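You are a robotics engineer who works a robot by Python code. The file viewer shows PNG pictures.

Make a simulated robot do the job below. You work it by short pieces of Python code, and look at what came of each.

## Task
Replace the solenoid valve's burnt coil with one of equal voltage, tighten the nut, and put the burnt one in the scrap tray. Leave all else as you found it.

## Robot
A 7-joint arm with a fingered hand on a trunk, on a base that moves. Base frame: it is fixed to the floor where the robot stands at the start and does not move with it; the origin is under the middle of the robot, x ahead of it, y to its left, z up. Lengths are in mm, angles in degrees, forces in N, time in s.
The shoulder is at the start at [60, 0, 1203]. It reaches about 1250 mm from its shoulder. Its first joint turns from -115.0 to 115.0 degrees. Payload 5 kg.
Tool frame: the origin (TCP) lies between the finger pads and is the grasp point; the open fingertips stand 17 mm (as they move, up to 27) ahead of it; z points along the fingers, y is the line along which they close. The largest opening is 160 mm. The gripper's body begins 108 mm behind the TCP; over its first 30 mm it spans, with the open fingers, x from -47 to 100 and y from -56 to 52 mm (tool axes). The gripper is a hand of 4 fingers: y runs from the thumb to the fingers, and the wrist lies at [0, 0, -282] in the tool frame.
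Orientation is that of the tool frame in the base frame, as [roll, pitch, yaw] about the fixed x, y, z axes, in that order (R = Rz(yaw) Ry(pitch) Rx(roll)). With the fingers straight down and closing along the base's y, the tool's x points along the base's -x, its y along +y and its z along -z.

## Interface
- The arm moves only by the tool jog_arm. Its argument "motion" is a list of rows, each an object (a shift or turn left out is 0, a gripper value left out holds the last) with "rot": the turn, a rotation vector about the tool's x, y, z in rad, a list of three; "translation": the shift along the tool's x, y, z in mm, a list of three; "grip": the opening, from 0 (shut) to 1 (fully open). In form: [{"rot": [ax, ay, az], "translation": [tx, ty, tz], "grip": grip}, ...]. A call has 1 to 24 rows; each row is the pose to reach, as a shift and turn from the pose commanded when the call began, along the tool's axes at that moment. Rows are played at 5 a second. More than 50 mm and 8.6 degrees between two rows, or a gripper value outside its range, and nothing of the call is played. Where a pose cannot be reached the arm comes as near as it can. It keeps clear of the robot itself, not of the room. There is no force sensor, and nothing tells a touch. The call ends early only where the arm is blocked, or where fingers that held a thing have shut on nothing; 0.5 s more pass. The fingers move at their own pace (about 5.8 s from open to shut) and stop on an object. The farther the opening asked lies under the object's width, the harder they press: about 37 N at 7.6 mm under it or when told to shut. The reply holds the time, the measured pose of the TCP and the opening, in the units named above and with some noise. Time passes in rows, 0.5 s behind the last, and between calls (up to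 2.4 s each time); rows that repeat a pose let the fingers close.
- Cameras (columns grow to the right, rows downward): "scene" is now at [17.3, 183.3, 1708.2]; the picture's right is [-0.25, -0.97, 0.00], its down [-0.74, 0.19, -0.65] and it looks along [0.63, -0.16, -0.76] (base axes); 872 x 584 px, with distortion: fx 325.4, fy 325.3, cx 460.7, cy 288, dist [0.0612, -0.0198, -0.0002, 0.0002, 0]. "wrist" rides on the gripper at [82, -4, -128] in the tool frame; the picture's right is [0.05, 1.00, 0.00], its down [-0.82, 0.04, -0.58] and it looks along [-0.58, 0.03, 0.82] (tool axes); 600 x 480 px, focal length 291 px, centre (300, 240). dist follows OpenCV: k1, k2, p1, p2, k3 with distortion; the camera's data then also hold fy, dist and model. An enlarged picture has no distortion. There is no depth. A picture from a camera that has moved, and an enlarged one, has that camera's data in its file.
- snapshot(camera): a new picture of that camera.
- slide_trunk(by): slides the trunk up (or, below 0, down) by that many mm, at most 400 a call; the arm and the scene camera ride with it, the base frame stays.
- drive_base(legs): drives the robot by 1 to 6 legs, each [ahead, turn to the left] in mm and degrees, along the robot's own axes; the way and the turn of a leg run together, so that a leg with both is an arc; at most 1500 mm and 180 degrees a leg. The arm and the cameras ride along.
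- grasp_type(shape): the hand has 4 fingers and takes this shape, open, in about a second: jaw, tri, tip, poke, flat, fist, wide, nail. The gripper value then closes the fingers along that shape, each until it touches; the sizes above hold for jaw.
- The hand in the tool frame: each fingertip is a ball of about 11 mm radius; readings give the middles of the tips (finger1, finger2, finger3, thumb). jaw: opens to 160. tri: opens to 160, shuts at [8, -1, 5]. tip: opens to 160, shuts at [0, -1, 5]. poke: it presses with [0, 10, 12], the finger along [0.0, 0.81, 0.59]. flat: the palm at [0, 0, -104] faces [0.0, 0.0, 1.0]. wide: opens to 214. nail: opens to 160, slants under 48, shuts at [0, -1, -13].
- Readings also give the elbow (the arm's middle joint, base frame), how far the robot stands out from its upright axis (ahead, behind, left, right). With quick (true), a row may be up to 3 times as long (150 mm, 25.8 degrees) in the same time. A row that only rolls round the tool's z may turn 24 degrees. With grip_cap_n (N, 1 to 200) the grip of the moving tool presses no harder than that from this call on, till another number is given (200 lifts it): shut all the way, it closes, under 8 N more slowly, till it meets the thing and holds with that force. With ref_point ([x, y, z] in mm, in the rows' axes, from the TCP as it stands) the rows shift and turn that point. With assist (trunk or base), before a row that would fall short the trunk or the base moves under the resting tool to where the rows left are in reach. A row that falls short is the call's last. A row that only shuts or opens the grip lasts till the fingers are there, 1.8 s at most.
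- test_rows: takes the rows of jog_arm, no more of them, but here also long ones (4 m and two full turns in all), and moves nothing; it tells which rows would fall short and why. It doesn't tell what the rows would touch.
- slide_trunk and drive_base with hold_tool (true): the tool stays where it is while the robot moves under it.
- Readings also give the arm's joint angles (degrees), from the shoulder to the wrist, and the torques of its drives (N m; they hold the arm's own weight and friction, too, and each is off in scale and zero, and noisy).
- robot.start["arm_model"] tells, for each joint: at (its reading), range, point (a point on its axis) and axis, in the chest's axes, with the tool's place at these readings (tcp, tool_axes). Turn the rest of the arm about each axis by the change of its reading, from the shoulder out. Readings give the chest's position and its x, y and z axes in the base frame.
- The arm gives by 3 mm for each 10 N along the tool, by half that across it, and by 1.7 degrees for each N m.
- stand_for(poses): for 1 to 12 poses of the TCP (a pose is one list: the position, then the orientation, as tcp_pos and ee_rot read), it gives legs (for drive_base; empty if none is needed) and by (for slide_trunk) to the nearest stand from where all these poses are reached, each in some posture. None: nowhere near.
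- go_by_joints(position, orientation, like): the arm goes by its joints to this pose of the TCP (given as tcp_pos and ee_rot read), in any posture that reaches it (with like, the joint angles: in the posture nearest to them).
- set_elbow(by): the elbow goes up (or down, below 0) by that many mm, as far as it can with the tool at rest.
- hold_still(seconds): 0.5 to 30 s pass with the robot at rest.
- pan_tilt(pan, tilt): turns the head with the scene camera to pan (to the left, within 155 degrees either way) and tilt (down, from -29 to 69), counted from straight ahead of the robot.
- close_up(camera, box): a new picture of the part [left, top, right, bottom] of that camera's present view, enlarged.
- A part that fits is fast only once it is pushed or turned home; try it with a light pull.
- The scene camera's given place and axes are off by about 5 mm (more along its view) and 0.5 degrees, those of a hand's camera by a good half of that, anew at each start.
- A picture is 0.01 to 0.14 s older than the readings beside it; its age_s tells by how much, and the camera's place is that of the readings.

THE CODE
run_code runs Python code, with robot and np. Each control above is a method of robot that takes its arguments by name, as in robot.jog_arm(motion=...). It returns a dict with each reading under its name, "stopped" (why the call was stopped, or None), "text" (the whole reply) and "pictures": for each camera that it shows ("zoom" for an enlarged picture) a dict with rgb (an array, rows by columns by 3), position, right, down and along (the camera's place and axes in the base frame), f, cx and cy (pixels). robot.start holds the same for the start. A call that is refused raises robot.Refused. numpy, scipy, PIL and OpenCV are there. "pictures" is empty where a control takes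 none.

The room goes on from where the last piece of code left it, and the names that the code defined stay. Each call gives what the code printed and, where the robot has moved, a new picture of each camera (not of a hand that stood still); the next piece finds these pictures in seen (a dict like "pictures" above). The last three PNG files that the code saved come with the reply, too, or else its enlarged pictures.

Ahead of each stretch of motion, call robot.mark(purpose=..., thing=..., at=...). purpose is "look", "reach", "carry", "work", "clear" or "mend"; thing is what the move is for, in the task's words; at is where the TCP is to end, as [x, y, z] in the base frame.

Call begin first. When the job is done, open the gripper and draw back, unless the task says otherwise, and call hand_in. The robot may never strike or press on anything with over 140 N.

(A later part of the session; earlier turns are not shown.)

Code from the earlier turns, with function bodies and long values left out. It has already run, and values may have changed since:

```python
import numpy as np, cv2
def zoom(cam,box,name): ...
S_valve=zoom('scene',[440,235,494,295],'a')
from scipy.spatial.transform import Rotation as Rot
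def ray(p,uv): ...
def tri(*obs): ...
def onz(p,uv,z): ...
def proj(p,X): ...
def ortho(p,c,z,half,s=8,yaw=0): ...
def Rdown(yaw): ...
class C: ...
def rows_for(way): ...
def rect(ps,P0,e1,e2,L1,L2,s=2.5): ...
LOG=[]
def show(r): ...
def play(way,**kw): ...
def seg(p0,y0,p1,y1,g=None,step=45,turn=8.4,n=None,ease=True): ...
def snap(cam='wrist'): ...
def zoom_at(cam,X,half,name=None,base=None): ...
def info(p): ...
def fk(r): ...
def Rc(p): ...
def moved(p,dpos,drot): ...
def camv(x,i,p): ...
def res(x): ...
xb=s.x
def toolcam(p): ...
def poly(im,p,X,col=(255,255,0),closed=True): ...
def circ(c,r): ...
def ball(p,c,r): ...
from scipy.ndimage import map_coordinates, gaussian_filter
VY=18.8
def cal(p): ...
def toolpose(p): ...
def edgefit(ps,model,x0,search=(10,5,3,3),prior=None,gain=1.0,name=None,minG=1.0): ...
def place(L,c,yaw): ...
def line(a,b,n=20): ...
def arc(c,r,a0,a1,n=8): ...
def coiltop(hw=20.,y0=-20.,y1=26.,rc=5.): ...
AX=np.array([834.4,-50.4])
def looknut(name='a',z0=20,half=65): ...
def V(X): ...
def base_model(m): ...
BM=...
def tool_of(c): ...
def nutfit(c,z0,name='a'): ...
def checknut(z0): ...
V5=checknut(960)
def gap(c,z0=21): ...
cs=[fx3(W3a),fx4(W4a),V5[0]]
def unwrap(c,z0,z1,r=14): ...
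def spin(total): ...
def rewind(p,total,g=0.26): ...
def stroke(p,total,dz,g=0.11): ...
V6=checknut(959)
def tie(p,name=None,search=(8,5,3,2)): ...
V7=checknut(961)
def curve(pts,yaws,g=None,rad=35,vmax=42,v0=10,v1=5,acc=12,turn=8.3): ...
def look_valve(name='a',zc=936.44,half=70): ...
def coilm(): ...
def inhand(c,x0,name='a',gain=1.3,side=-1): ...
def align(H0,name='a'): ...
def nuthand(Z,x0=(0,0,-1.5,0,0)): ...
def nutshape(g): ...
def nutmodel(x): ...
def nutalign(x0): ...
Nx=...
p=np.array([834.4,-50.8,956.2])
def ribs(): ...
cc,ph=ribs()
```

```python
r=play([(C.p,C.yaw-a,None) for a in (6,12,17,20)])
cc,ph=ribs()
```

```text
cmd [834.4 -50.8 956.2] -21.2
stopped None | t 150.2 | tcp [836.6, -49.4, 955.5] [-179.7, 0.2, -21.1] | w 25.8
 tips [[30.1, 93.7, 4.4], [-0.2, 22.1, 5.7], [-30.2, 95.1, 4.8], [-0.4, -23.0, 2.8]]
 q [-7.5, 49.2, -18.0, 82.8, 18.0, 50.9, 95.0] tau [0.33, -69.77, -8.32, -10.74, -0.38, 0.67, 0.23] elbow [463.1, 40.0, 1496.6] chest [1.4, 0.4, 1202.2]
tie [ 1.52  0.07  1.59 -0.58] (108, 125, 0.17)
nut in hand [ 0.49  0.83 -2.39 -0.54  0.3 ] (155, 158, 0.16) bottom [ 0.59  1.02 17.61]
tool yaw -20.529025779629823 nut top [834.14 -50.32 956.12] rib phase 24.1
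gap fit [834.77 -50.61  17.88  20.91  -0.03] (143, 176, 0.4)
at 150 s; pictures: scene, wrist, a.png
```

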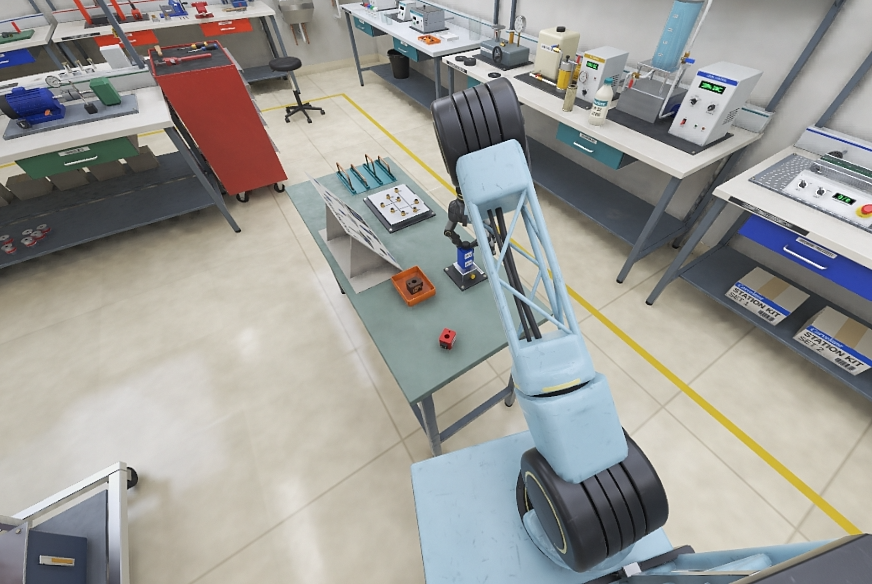

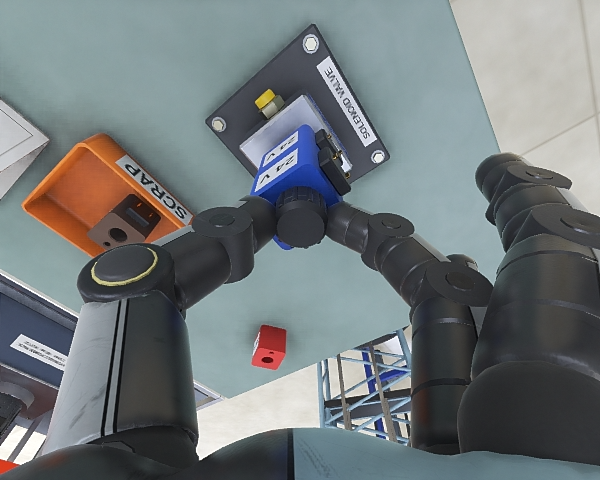

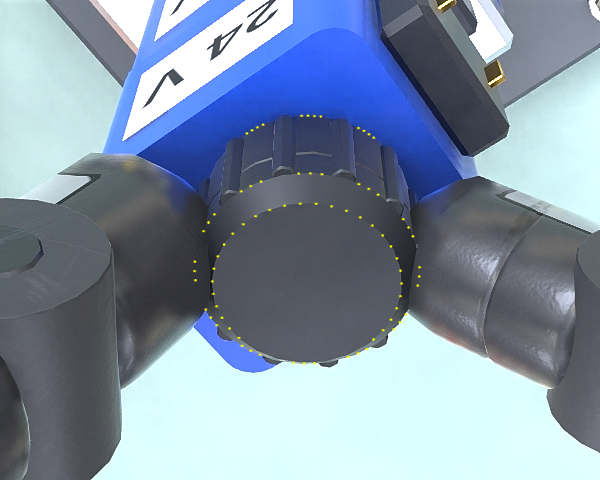

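```python
r=play([(C.p,C.yaw-a,None) for a in (6,13,20,26,30)])
cc,ph=ribs()
```

```text
cmd [834.4 -50.8 956.2] -51.2
stopped None | t 151.6 | tcp [836.9, -49.6, 955.2] [-179.7, 0.0, -51.4] | w 25.8
 tips [[30.1, 93.7, 4.4], [-0.2, 22.1, 5.7], [-30.2, 95.1, 4.8], [-0.4, -23.0, 2.8]]
 q [-11.9, 50.5, -25.1, 82.9, 24.9, 51.9, 120.8] tau [0.54, -68.77, -10.27, -10.56, -0.71, 0.36, 0.17] elbow [467.2, 64.7, 1488.9] chest [1.2, 0.2, 1202.2]
tie [-0.21  1.46  1.04 -0.59] (145, 159, 0.26)
nut in hand [ 0.49  0.91 -2.65 -0.24  0.01] (149, 160, 0.18) bottom [ 0.5   0.99 17.35]
tool yaw -50.74215941267467 nut top [834.24 -51.08 956.29] rib phase 22.3
gap fit [834.65 -51.3   17.87  20.49   0.15] (158, 183, 0.4)
at 152 s; pictures: scene, wrist, a.png
```

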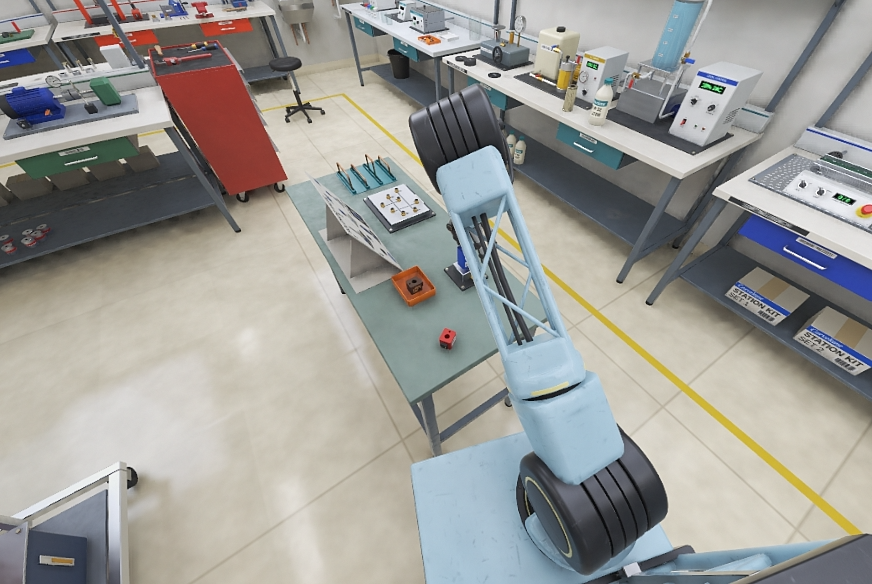

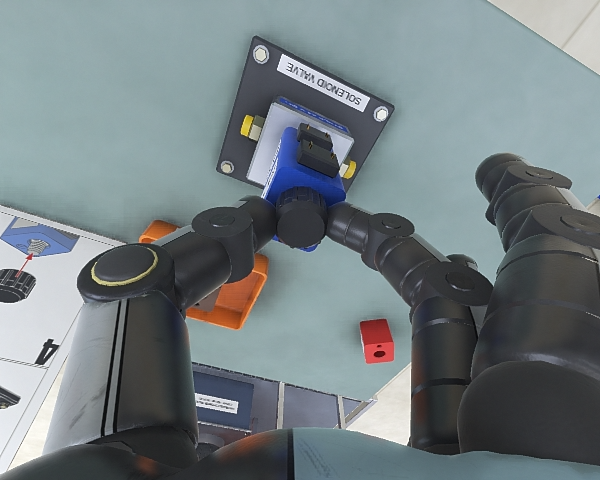

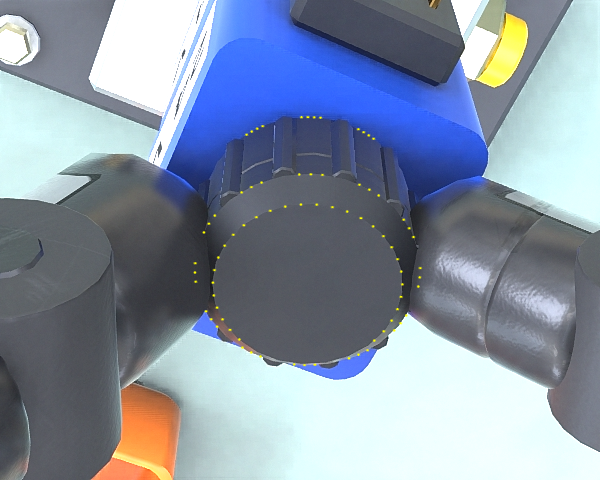

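```python
r=play([(C.p,C.yaw-a,None) for a in (6,14,22,29,35,40)]); print(r.get("joints allow a turn about the tool's z of"))
cc,ph=ribs()
```

```text
cmd [834.4 -50.8 956.2] -91.2
stopped None | t 153.2 | tcp [835.9, -49.7, 955.8] [-179.8, 0.2, -91.3] | w 25.8
 tips [[30.1, 93.7, 4.4], [-0.2, 22.1, 5.7], [-30.2, 95.1, 4.8], [-0.4, -23.0, 2.8]]
 q [-17.2, 52.8, -34.0, 82.9, 33.5, 54.3, 155.3] tau [-0.06, -69.87, -12.95, -10.53, -0.44, 0.62, 0.22] elbow [465.9, 100.9, 1477.0] chest [1.5, 0.2, 1202.1]
[30.0, -360.0]
tie [ 0.99 -0.57  0.97 -0.15] (151, 162, 0.18)
nut in hand [ 0.4   0.93 -2.41 -0.4   0.22] (154, 161, 0.2) bottom [ 0.47  1.07 17.59]
tool yaw -91.13876606814279 nut top [834.41 -50.68 956.06] rib phase 13.9
gap fit [834.62 -51.06  17.77  20.2    0.19] (157, 182, 0.37)
at 153 s; pictures: scene, wrist, a.png
```

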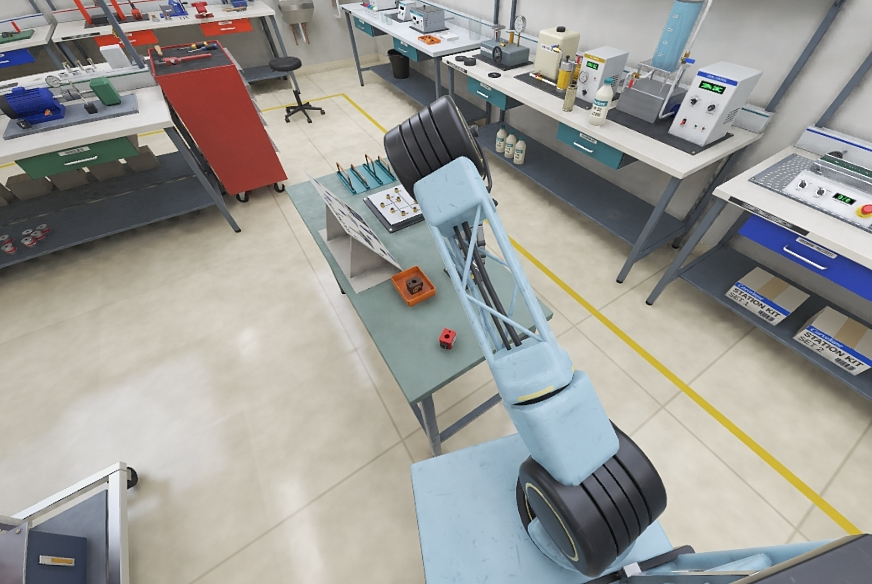

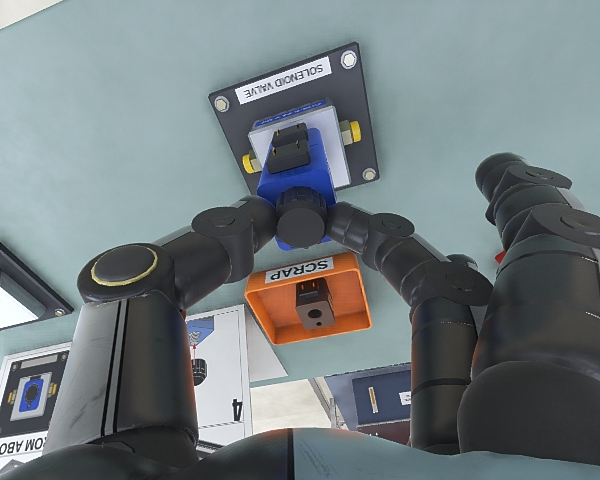

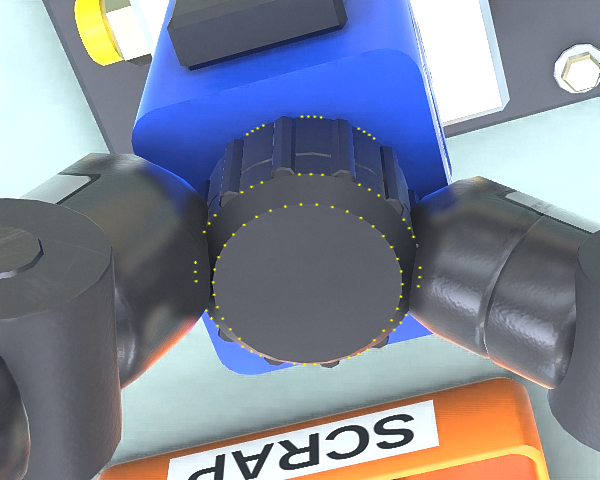

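```python
for nm,c in (('start',cs[0]),('1 turn',V5[0]),('2',V6[0]),('3',V7[0]),('now',cc)):
    tp,Rt=tool_of(c); x,b=nuthand(c,[0,0.3,-2.8,0,0]); print(nm,tp+Rt.apply(x[:3]))
print('idle tau7',np.mean([l[2]['joint torques'][6] for l in LOG[:-4]]),np.std([l[2]['joint torques'][6] for l in LOG[:-4]]))
for i in range(3):
    r=robot.test_rows(motion=rows_for([(C.p,C.yaw-25,None)])); print(r.get('joint torques'),r['text'][:40])
r=robot.hold_still(seconds=0.5); print(r['joint torques'])
```

```text
nut in hand [-0.24  0.54 -2.85 -0.33  0.11] (152, 161, 0.15) bottom [-0.2   0.66 17.15]
start [834.36 -50.63 956.43]
nut in hand [-0.62  0.05 -1.49 -0.07  0.1 ] (151, 161, 0.16) bottom [-0.59  0.08 18.51]
1 turn [834.24 -50.53 957.49]
nut in hand [-0.02  0.32 -1.78 -0.18 -0.04] (148, 161, 0.16) bottom [-0.03  0.38 18.22]
2 [834.39 -50.41 959.11]
nut in hand [ 0.29  0.45 -1.58 -0.26  0.01] (153, 161, 0.16) bottom [ 0.29  0.54 18.42]
3 [834.24 -50.68 960.66]
nut in hand [ 0.4   0.93 -2.41 -0.4   0.22] (154, 161, 0.2) bottom [ 0.48  1.07 17.59]
now [834.41 -50.68 956.06]
idle tau7 0.17536585365853657 0.07790230157142294
None every row is in reach
fingertips at the 
None every row is in reach
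fingertips at the 
None every row is in reach
fingertips at the 
[-0.2, -70.6, -12.65, -11.15, -0.43, 0.62, 0.25]
at 154 s; pictures: scene, wrist, a.png
```

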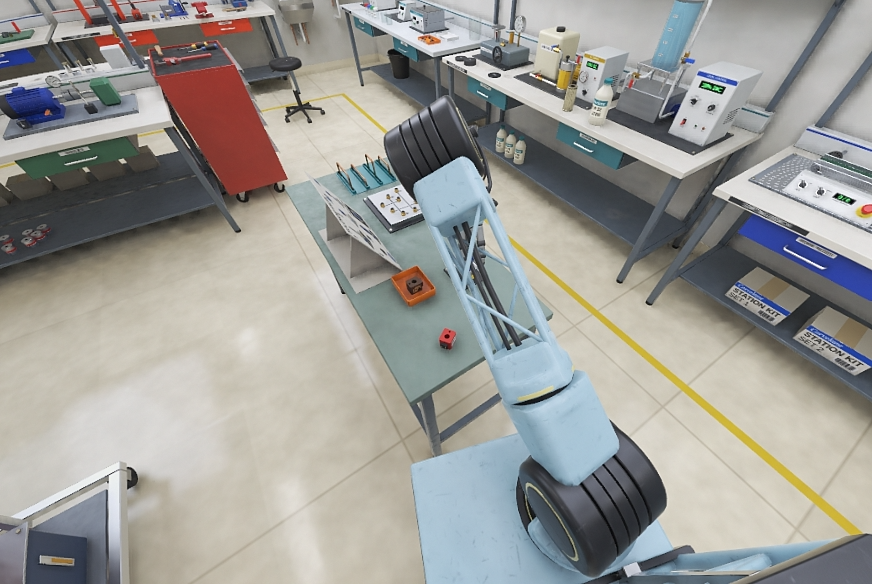

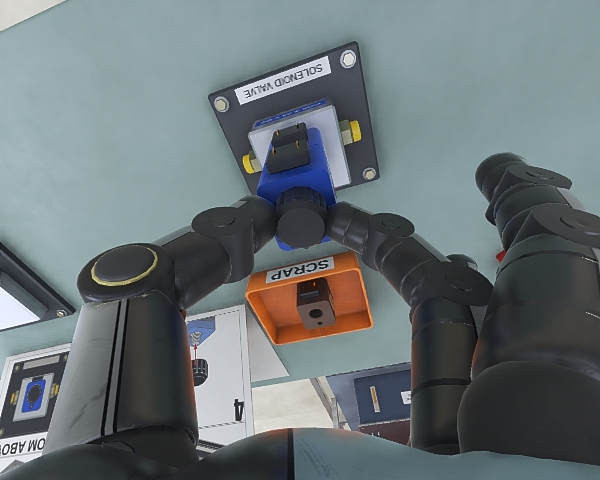

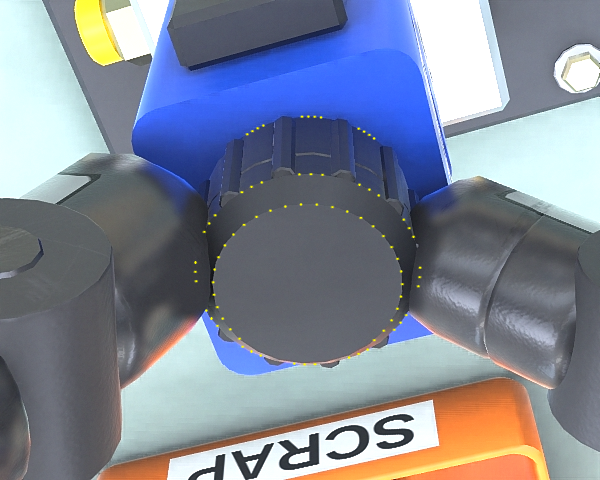

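```python
r=play([(C.p,C.yaw-a,None) for a in (5,10,15,20,25)]); print(r.get("joints allow a turn about the tool's z of"))
cc,ph=ribs()
```

```text
cmd [834.4 -50.8 956.2] -116.2
stopped None | t 155.1 | tcp [836.0, -49.6, 956.0] [-179.8, 0.1, -115.6] | w 25.8
 tips [[30.1, 93.7, 4.4], [-0.2, 22.1, 5.7], [-30.2, 95.1, 4.8], [-0.4, -23.0, 2.8]]
 q [-24.2, 57.7, -47.1, 83.0, 46.0, 59.4, 172.4] tau [-0.25, -66.8, -17.08, -7.48, -0.61, 0.38, 0.25] elbow [469.4, 148.9, 1443.2] chest [0.1, -0.3, 1202.9]
[0.0, -360.0]
tie [ 0.66  1.08  0.25 -0.04] (114, 127, 0.22)
nut in hand [ 0.86  0.79 -2.19 -0.53  0.19] (149, 161, 0.15) bottom [ 0.93  0.97 17.81]
tool yaw -115.65636664044146 nut top [834.4  -50.88 955.98] rib phase 20.2
gap fit [833.89 -51.39  15.81  20.78  -0.32] (147, 179, 0.43)
at 155 s; pictures: scene, wrist, a.png
```

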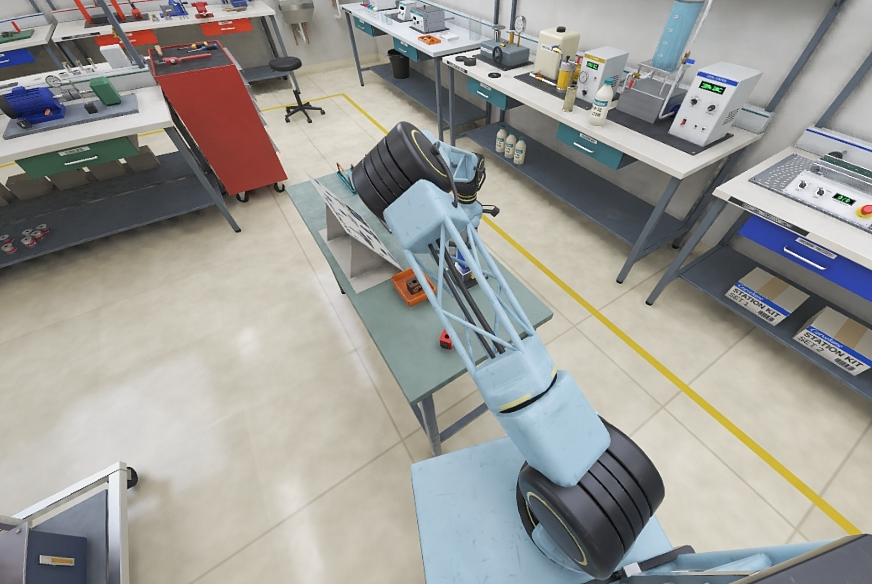

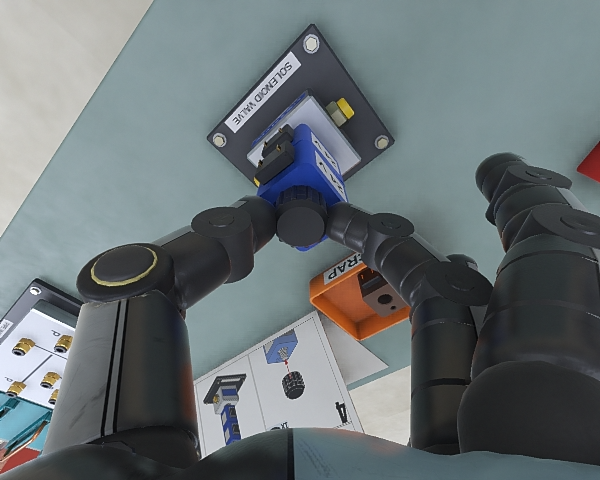

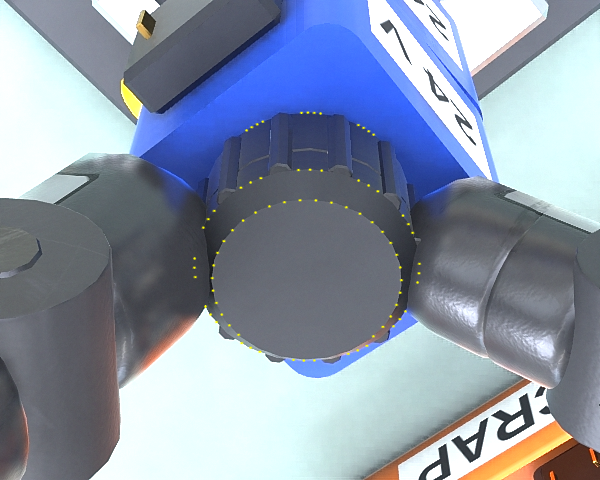

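```python
p=np.array([834.2,-50.9,956.2])
r=rewind(p,121)
cc,ph=ribs()
S20=zoom('scene',[440,235,494,295],'b')
```

```text
cmd [834.2 -50.9 956.2] 4.8
stopped None | t 158.4 | tcp [835.2, -51.3, 957.2] [179.8, 0.1, 5.0] | w 41.9
 tips [[29.9, 123.6, -13.7], [-0.3, 30.8, 6.2], [-29.3, 125.3, -15.0], [0.2, -34.0, 4.1]]
 q [-10.3, 50.0, -22.3, 82.8, 21.5, 51.4, 66.8] tau [-1.1, -65.35, -6.5, -10.89, 0.33, -0.05, 0.1] elbow [464.5, 57.8, 1493.0] chest [1.0, 1.0, 1204.2]
tie [-0.21  0.89 -0.08  0.22] (133, 147, 0.18)
nut in hand [-1.61  0.41  0.16 -0.91  0.44] (97, 142, 0.5) bottom [-1.46  0.73 20.15]
tool yaw 4.743579903714031 nut top [831.53 -52.34 955.15] rib phase 8.8
gap fit [834.43 -51.    15.98  19.41  -0.23] (166, 182, 0.25)
at 158 s; pictures: scene, wrist, a.png, b.png
```

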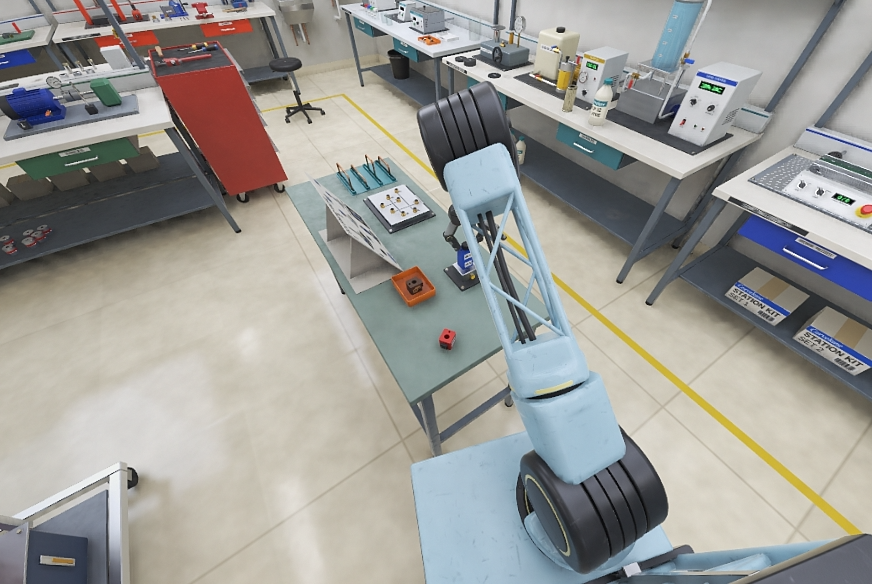

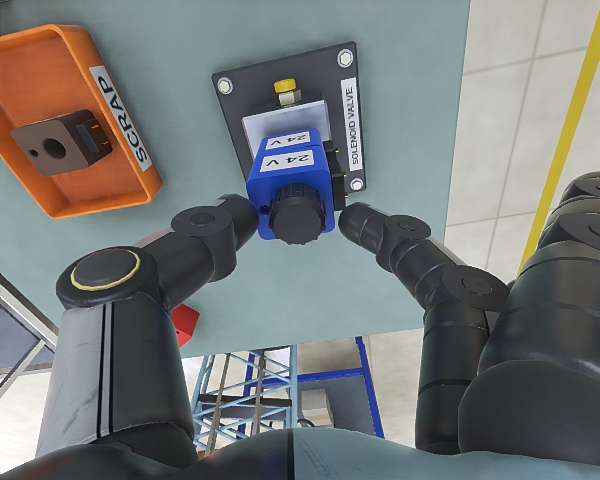

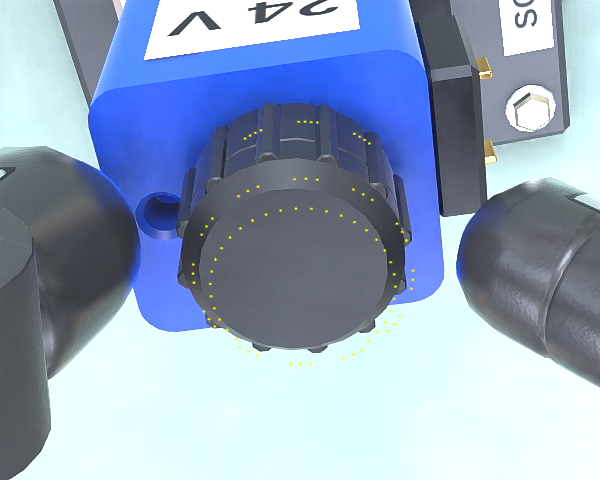

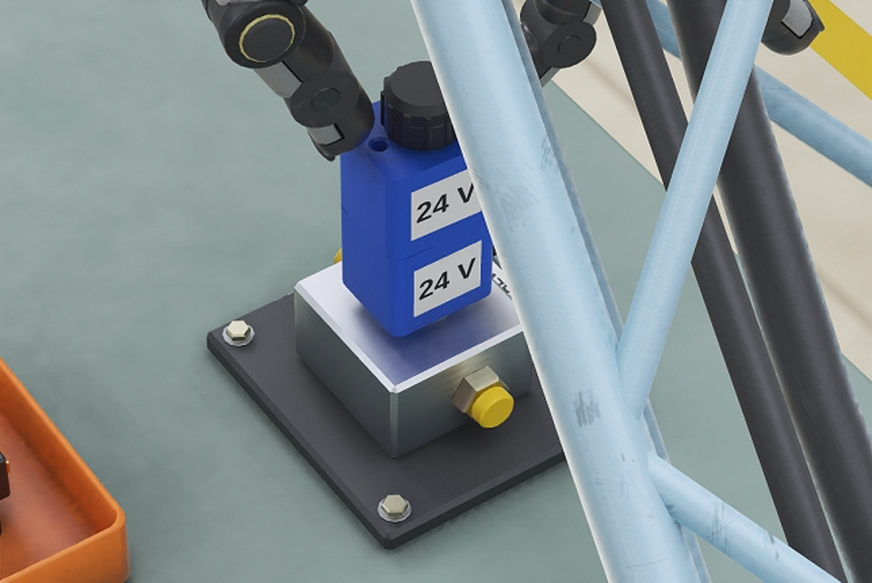

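```python
def scene_nut(S,name=None):
    c=camv(xb,3,S); L=base_model(BM); L=[L[1],L[3],L[5]]
    x,q=edgefit([c],lambda x:place(L,[x[0],x[1],0],VY),AX,search=(6,3,2,2))
    M=[arc([0,0,0],12,50,200,40),arc([0,0,0],12,0,50,20)]
    y,q2=edgefit([c],lambda y:place(L,[x[0],x[1],0],VY)+place(M,[x[0]+.28*y[1],x[1]+.96*y[1],y[0]],0),[956,0],search=(3,2,2),minG=.3,name=name)
    print(x,q,'nut z',y,q2)
scene_nut(S_valve); scene_nut(S20)
def nuthand(Z,x0=(0,0,-1.5,0,0)):
    best=None
    for dx in (0,1,-1,2,-2):
      for dy in (0,-1,1):
        x,q=edgefit([toolcam(Z)],nutmodel,np.array(x0,float)+[dx,dy,0,0,0],search=(6,4,3,2),minG=.3,prior=[3,3,3,5,5])
        if best is None or q[0]>best[1][0]: best=(x,q)
    x,q=edgefit([toolcam(Z)],nutmodel,best[0],search=(3,2),minG=.3,prior=[3,3,3,5,5],name='a',gain=1.6)
    b=x[:3]+Rot.from_euler('xy',x[3:5],degrees=True).apply([0,0,20])
    print('nut in hand',x,q,'bottom',b); return x,b
cc,ph=ribs()
```

```text
[833.98 -50.7 ] (62, 68, 0.21) nut z [955.96  -0.19] (120, 128, 0.2)
[833.83 -50.27] (63, 67, 0.21) nut z [956.    -0.02] (118, 127, 0.22)
tie [-0.21  0.88 -0.1   0.22] (130, 144, 0.19)
nut in hand [ 1.46 -0.92 -0.62  0.12  0.16] (157, 161, 0.16) bottom [ 1.52 -0.96 19.38]
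tool yaw 4.739288981933633 nut top [834.49 -50.75 955.93] rib phase 20.0
gap fit [834.42 -50.99  15.98  19.39  -0.23] (162, 182, 0.25)
at 158 s; pictures: a.png
```

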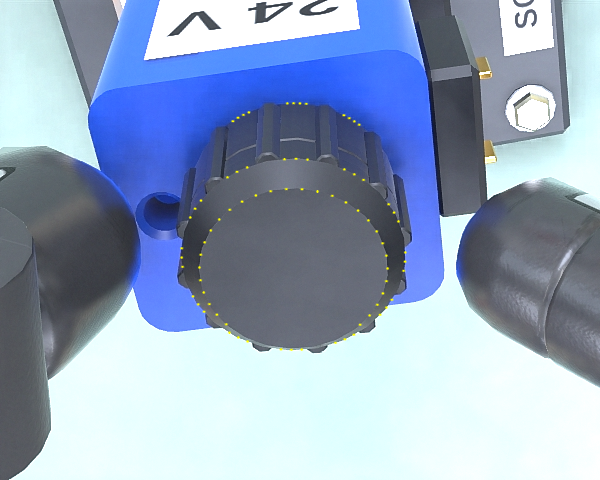

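```python
p=C.p+[0.9,0.6,0]
robot.mark(purpose='work',thing='nut',at=[float(v) for v in p])
r=play([(p,C.yaw,0.22),(p,C.yaw,0.1),(p,C.yaw,0.1)]+[(p,C.yaw-a,None) for a in (4,8,12,16,20)])
cc,ph=ribs()
```

```text
cmd [835.1 -50.3 956.2] -15.2
stopped None | t 160.9 | tcp [834.7, -50.4, 956.2] [179.7, 0.0, -14.7] | w 25.4
 tips [[29.5, 97.5, 4.4], [0.5, 21.4, 5.6], [-29.4, 98.9, 2.6], [-0.6, -23.7, 2.4]]
 q [-12.9, 51.0, -26.5, 82.8, 25.9, 52.4, 83.6] tau [-0.67, -70.51, -9.06, -11.64, 0.33, -0.55, 0.4] elbow [467.5, 73.3, 1488.1] chest [1.0, 0.7, 1204.2]
tie [0.48 0.18 1.54 0.2 ] (123, 138, 0.18)
nut in hand [ 0.65  0.47 -1.95 -0.01  0.13] (148, 161, 0.17) bottom [ 0.7   0.48 18.05]
tool yaw -14.90843092760824 nut top [834.18 -50.53 955.64] rib phase 3.9
gap fit [834.23 -50.92  15.71  19.49  -0.37] (151, 179, 0.23)
at 161 s; pictures: scene, wrist, a.png
```

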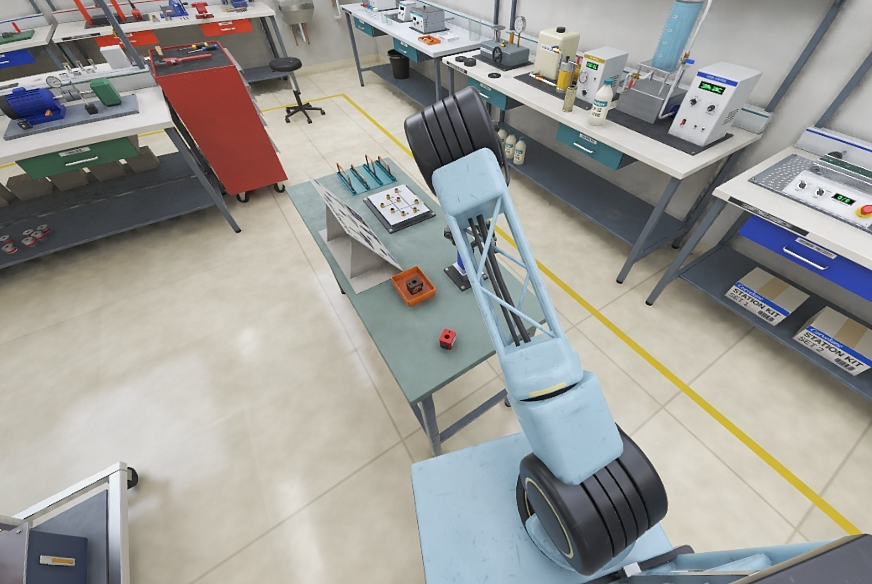

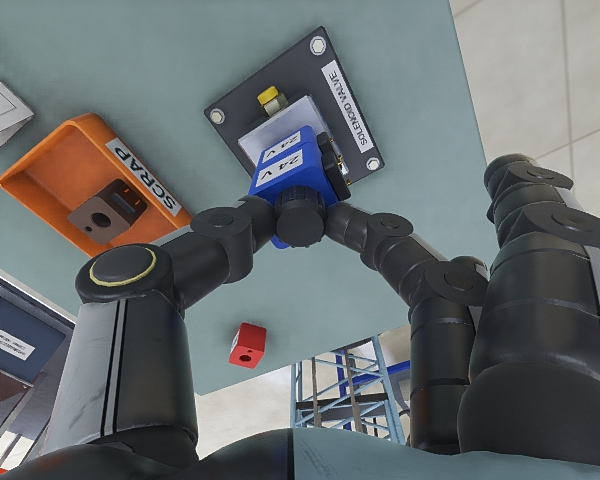

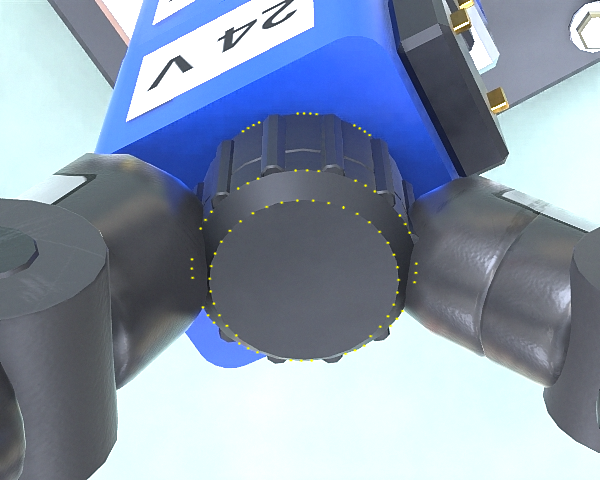

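```python
r=play([(C.p,C.yaw-a,None) for a in (4,8,12,16,20)])
cc,ph=ribs()
```

```text
cmd [835.1 -50.3 956.2] -35.2
stopped None | t 162.6 | tcp [834.8, -50.3, 956.2] [180.0, 0.2, -34.1] | w 25.4
 tips [[29.5, 97.5, 4.4], [0.5, 21.4, 5.6], [-29.4, 98.9, 2.6], [-0.6, -23.7, 2.4]]
 q [-15.8, 52.3, -31.6, 82.8, 31.0, 53.8, 99.7] tau [-1.47, -69.97, -10.91, -11.76, 0.76, -0.33, 0.61] elbow [469.6, 93.1, 1480.2] chest [1.1, 0.8, 1204.0]
tie [0.41 0.3  1.1  0.23] (116, 130, 0.21)
nut in hand [ 0.61  0.42 -2.02 -0.11  0.12] (151, 160, 0.21) bottom [ 0.65  0.45 17.98]
tool yaw -34.31929444354707 nut top [834.04 -50.62 955.64] rib phase 17.3
gap fit [834.   -51.12  15.61  19.59  -0.44] (158, 182, 0.24)
at 163 s; pictures: scene, wrist, a.png
```

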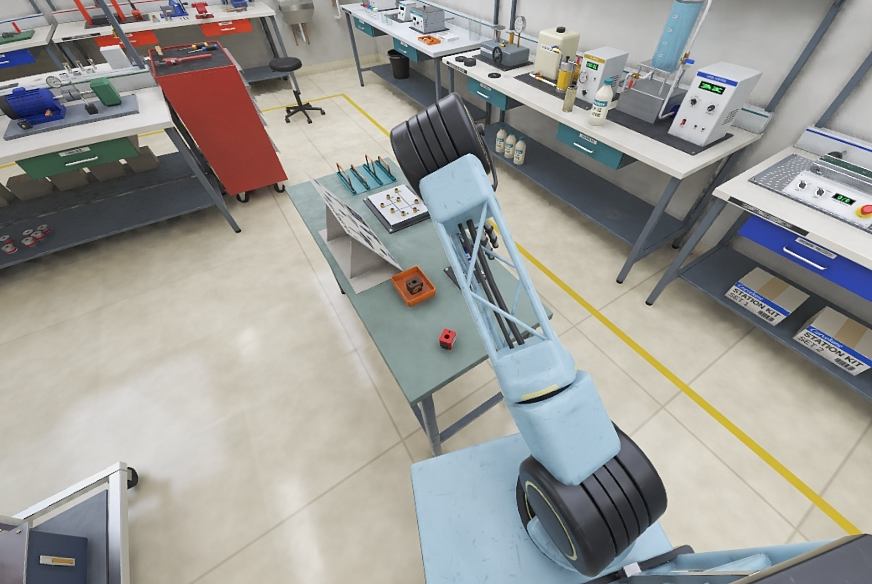

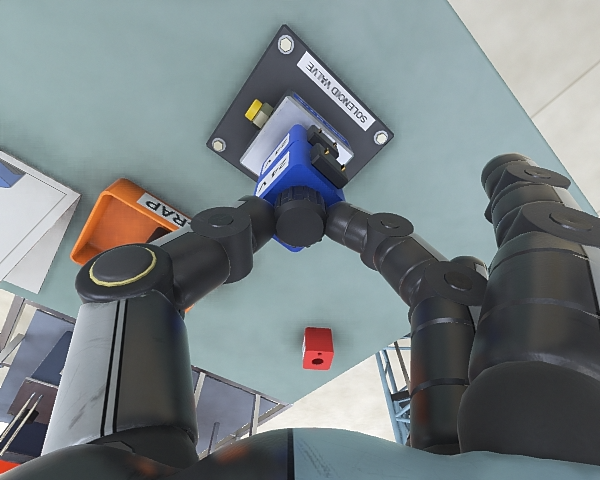

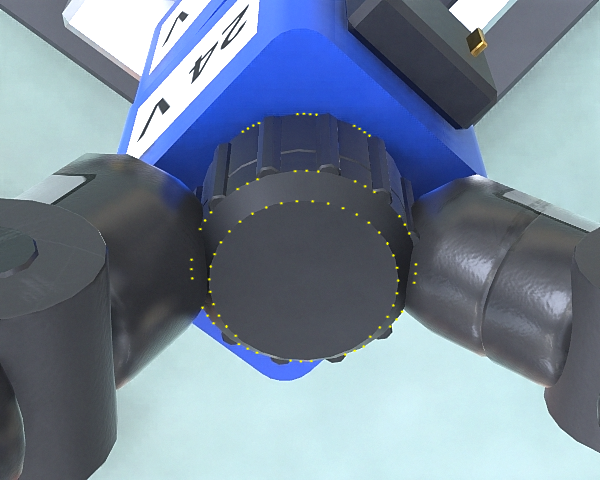

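```python
r=play([(C.p,C.yaw-a,None) for a in (4,8,12,16,19)])
cc,ph=ribs()
```

```text
cmd [835.1 -50.3 956.2] -54.2
stopped None | t 163.9 | tcp [835.1, -50.3, 956.3] [179.7, 0.1, -53.2] | w 25.6
 tips [[29.5, 97.5, 4.4], [0.5, 21.4, 5.6], [-29.4, 98.9, 2.6], [-0.6, -23.7, 2.4]]
 q [-18.1, 53.6, -35.7, 82.5, 34.6, 55.4, 116.7] tau [-1.36, -72.33, -11.48, -11.62, 0.64, -0.28, 0.45] elbow [471.4, 109.8, 1470.1] chest [1.2, 0.8, 1204.0]
tie [-1.12  1.09  0.83 -0.41] (144, 164, 0.2)
nut in hand [ 0.39  0.6  -1.76  0.18  0.15] (150, 161, 0.17) bottom [ 0.44  0.53 18.24]
tool yaw -52.75939168144551 nut top [834.38 -50.5  955.76] rib phase 27.7
gap fit [834.15 -51.03  15.64  19.75  -0.52] (156, 184, 0.28)
at 164 s; pictures: scene, wrist, a.png
```

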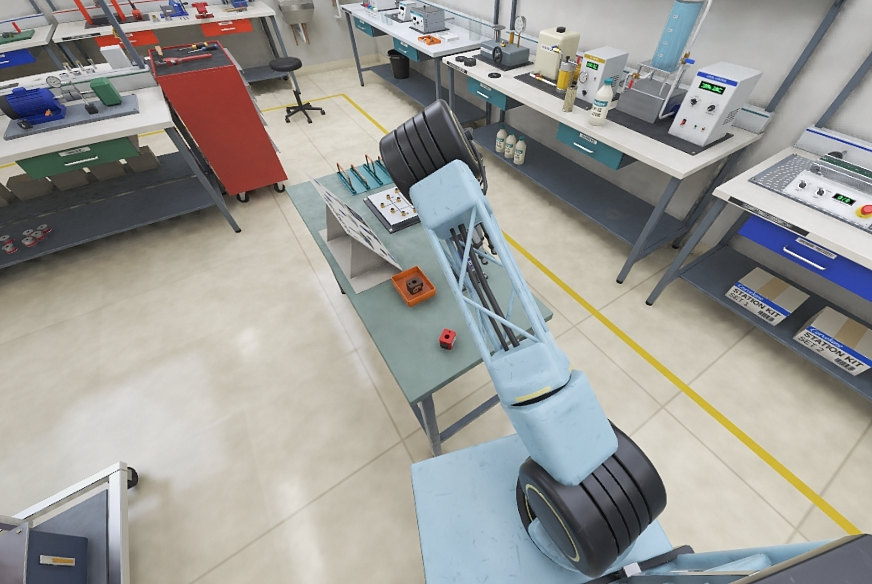

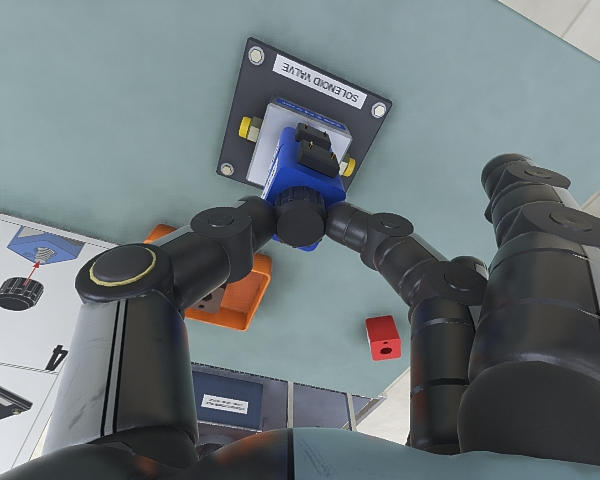

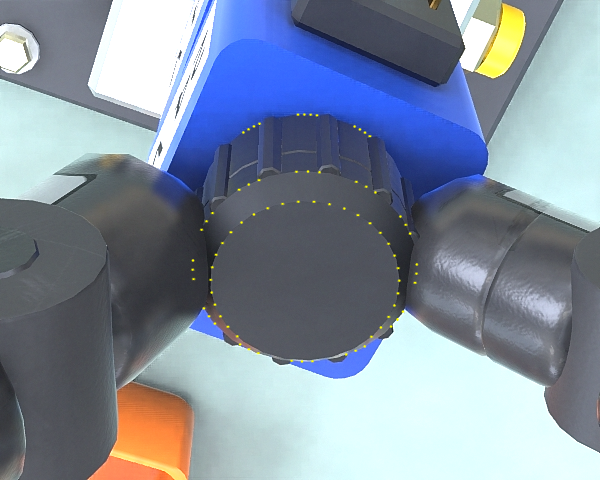

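```python
robot.mark(purpose='clear',thing='nut',at=[740,-150,1090])
p=C.p.copy()
way=[(p,C.yaw,0.3)]+curve([p,p+[0,0,75],[740,-150,1090]],[C.yaw,C.yaw,-20],g=0.45,v0=12,v1=8,acc=12)
r=play(way)
S21=zoom('scene',[440,235,494,295],'a')
scene_nut(S_valve); scene_nut(S20); scene_nut(S21)
S22=zoom('scene',[320,150,560,410],'b')
W,_=snap(); Z=zoom_at('wrist',[*AX,890],70,'c',W)
```

```text
cmd [ 740. -150. 1090.] -20.0
stopped None | t 167.8 | tcp [741.6, -151.7, 1090.8] [-180.0, -0.1, -20.0] | w 71.3
 tips [[30.1, 125.2, -14.5], [0.3, 46.2, 6.8], [-30.2, 122.1, -12.7], [0.3, -48.0, 4.2]]
 q [-11.0, 35.5, -33.4, 94.1, 22.5, 57.1, 80.2] tau [-1.57, -54.45, -6.65, -11.5, 0.15, -0.2, 0.27] elbow [378.9, 37.8, 1587.5] chest [1.0, 0.8, 1204.0]
[833.98 -50.7 ] (62, 68, 0.21) nut z [955.96  -0.19] (120, 128, 0.2)
[833.83 -50.27] (63, 67, 0.21) nut z [956.    -0.02] (118, 127, 0.22)
[833.84 -50.59] (63, 68, 0.21) nut z [955.87  -0.2 ] (113, 123, 0.16)
at 168 s; pictures: scene, wrist, a.png, b.png, c.png
```

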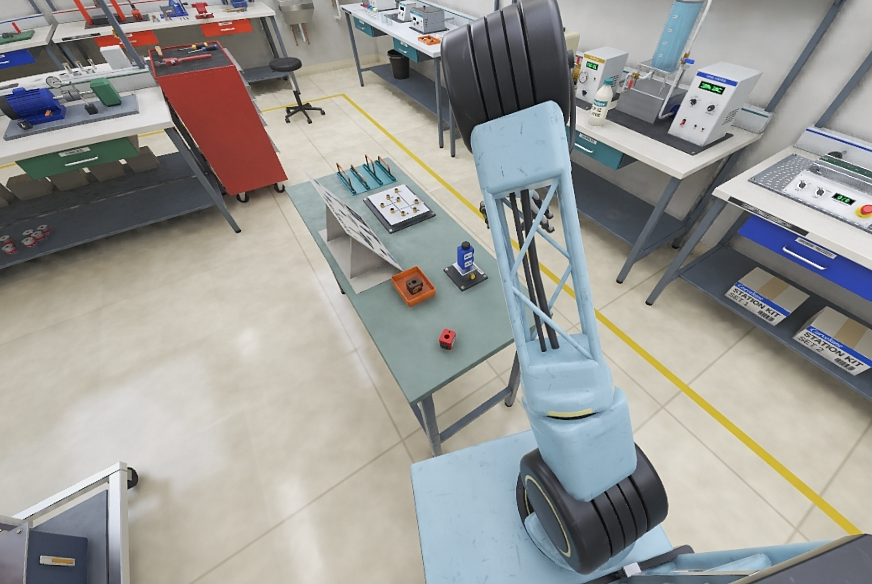

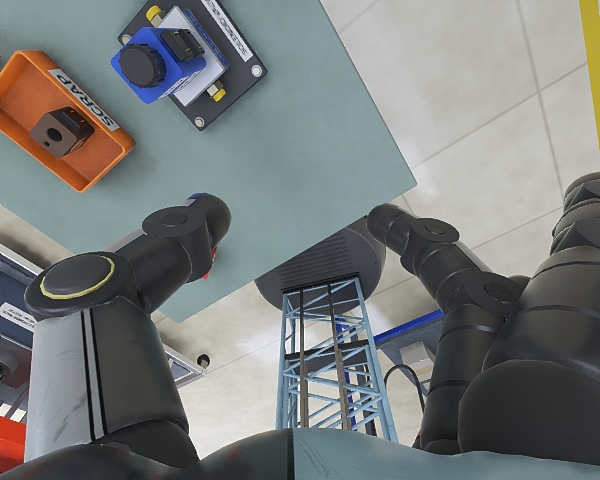

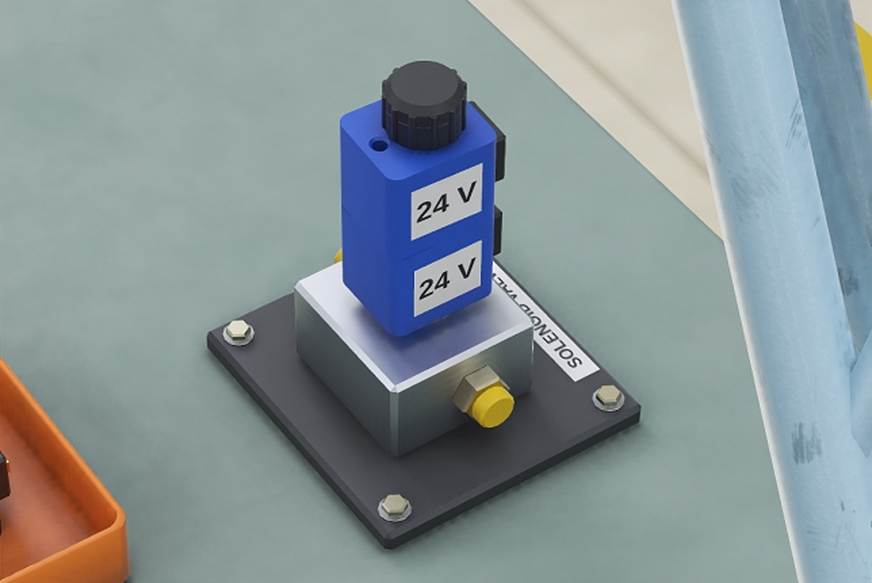

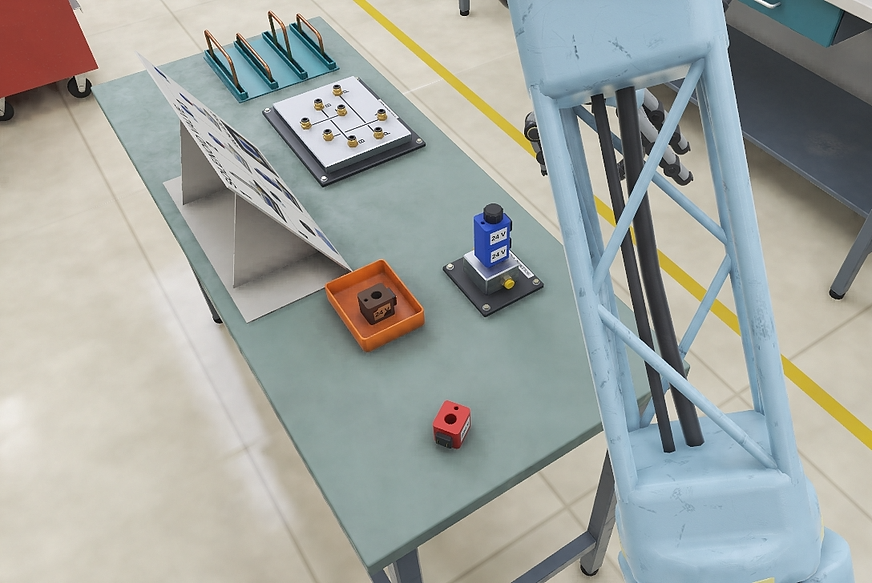

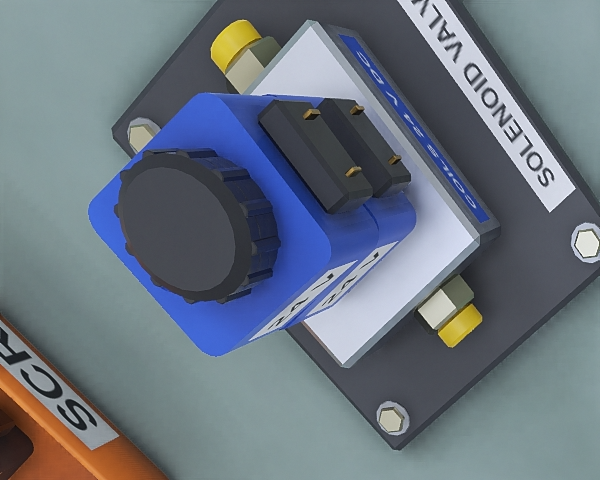

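Request:
hand_in()

```text
Handed in.
```

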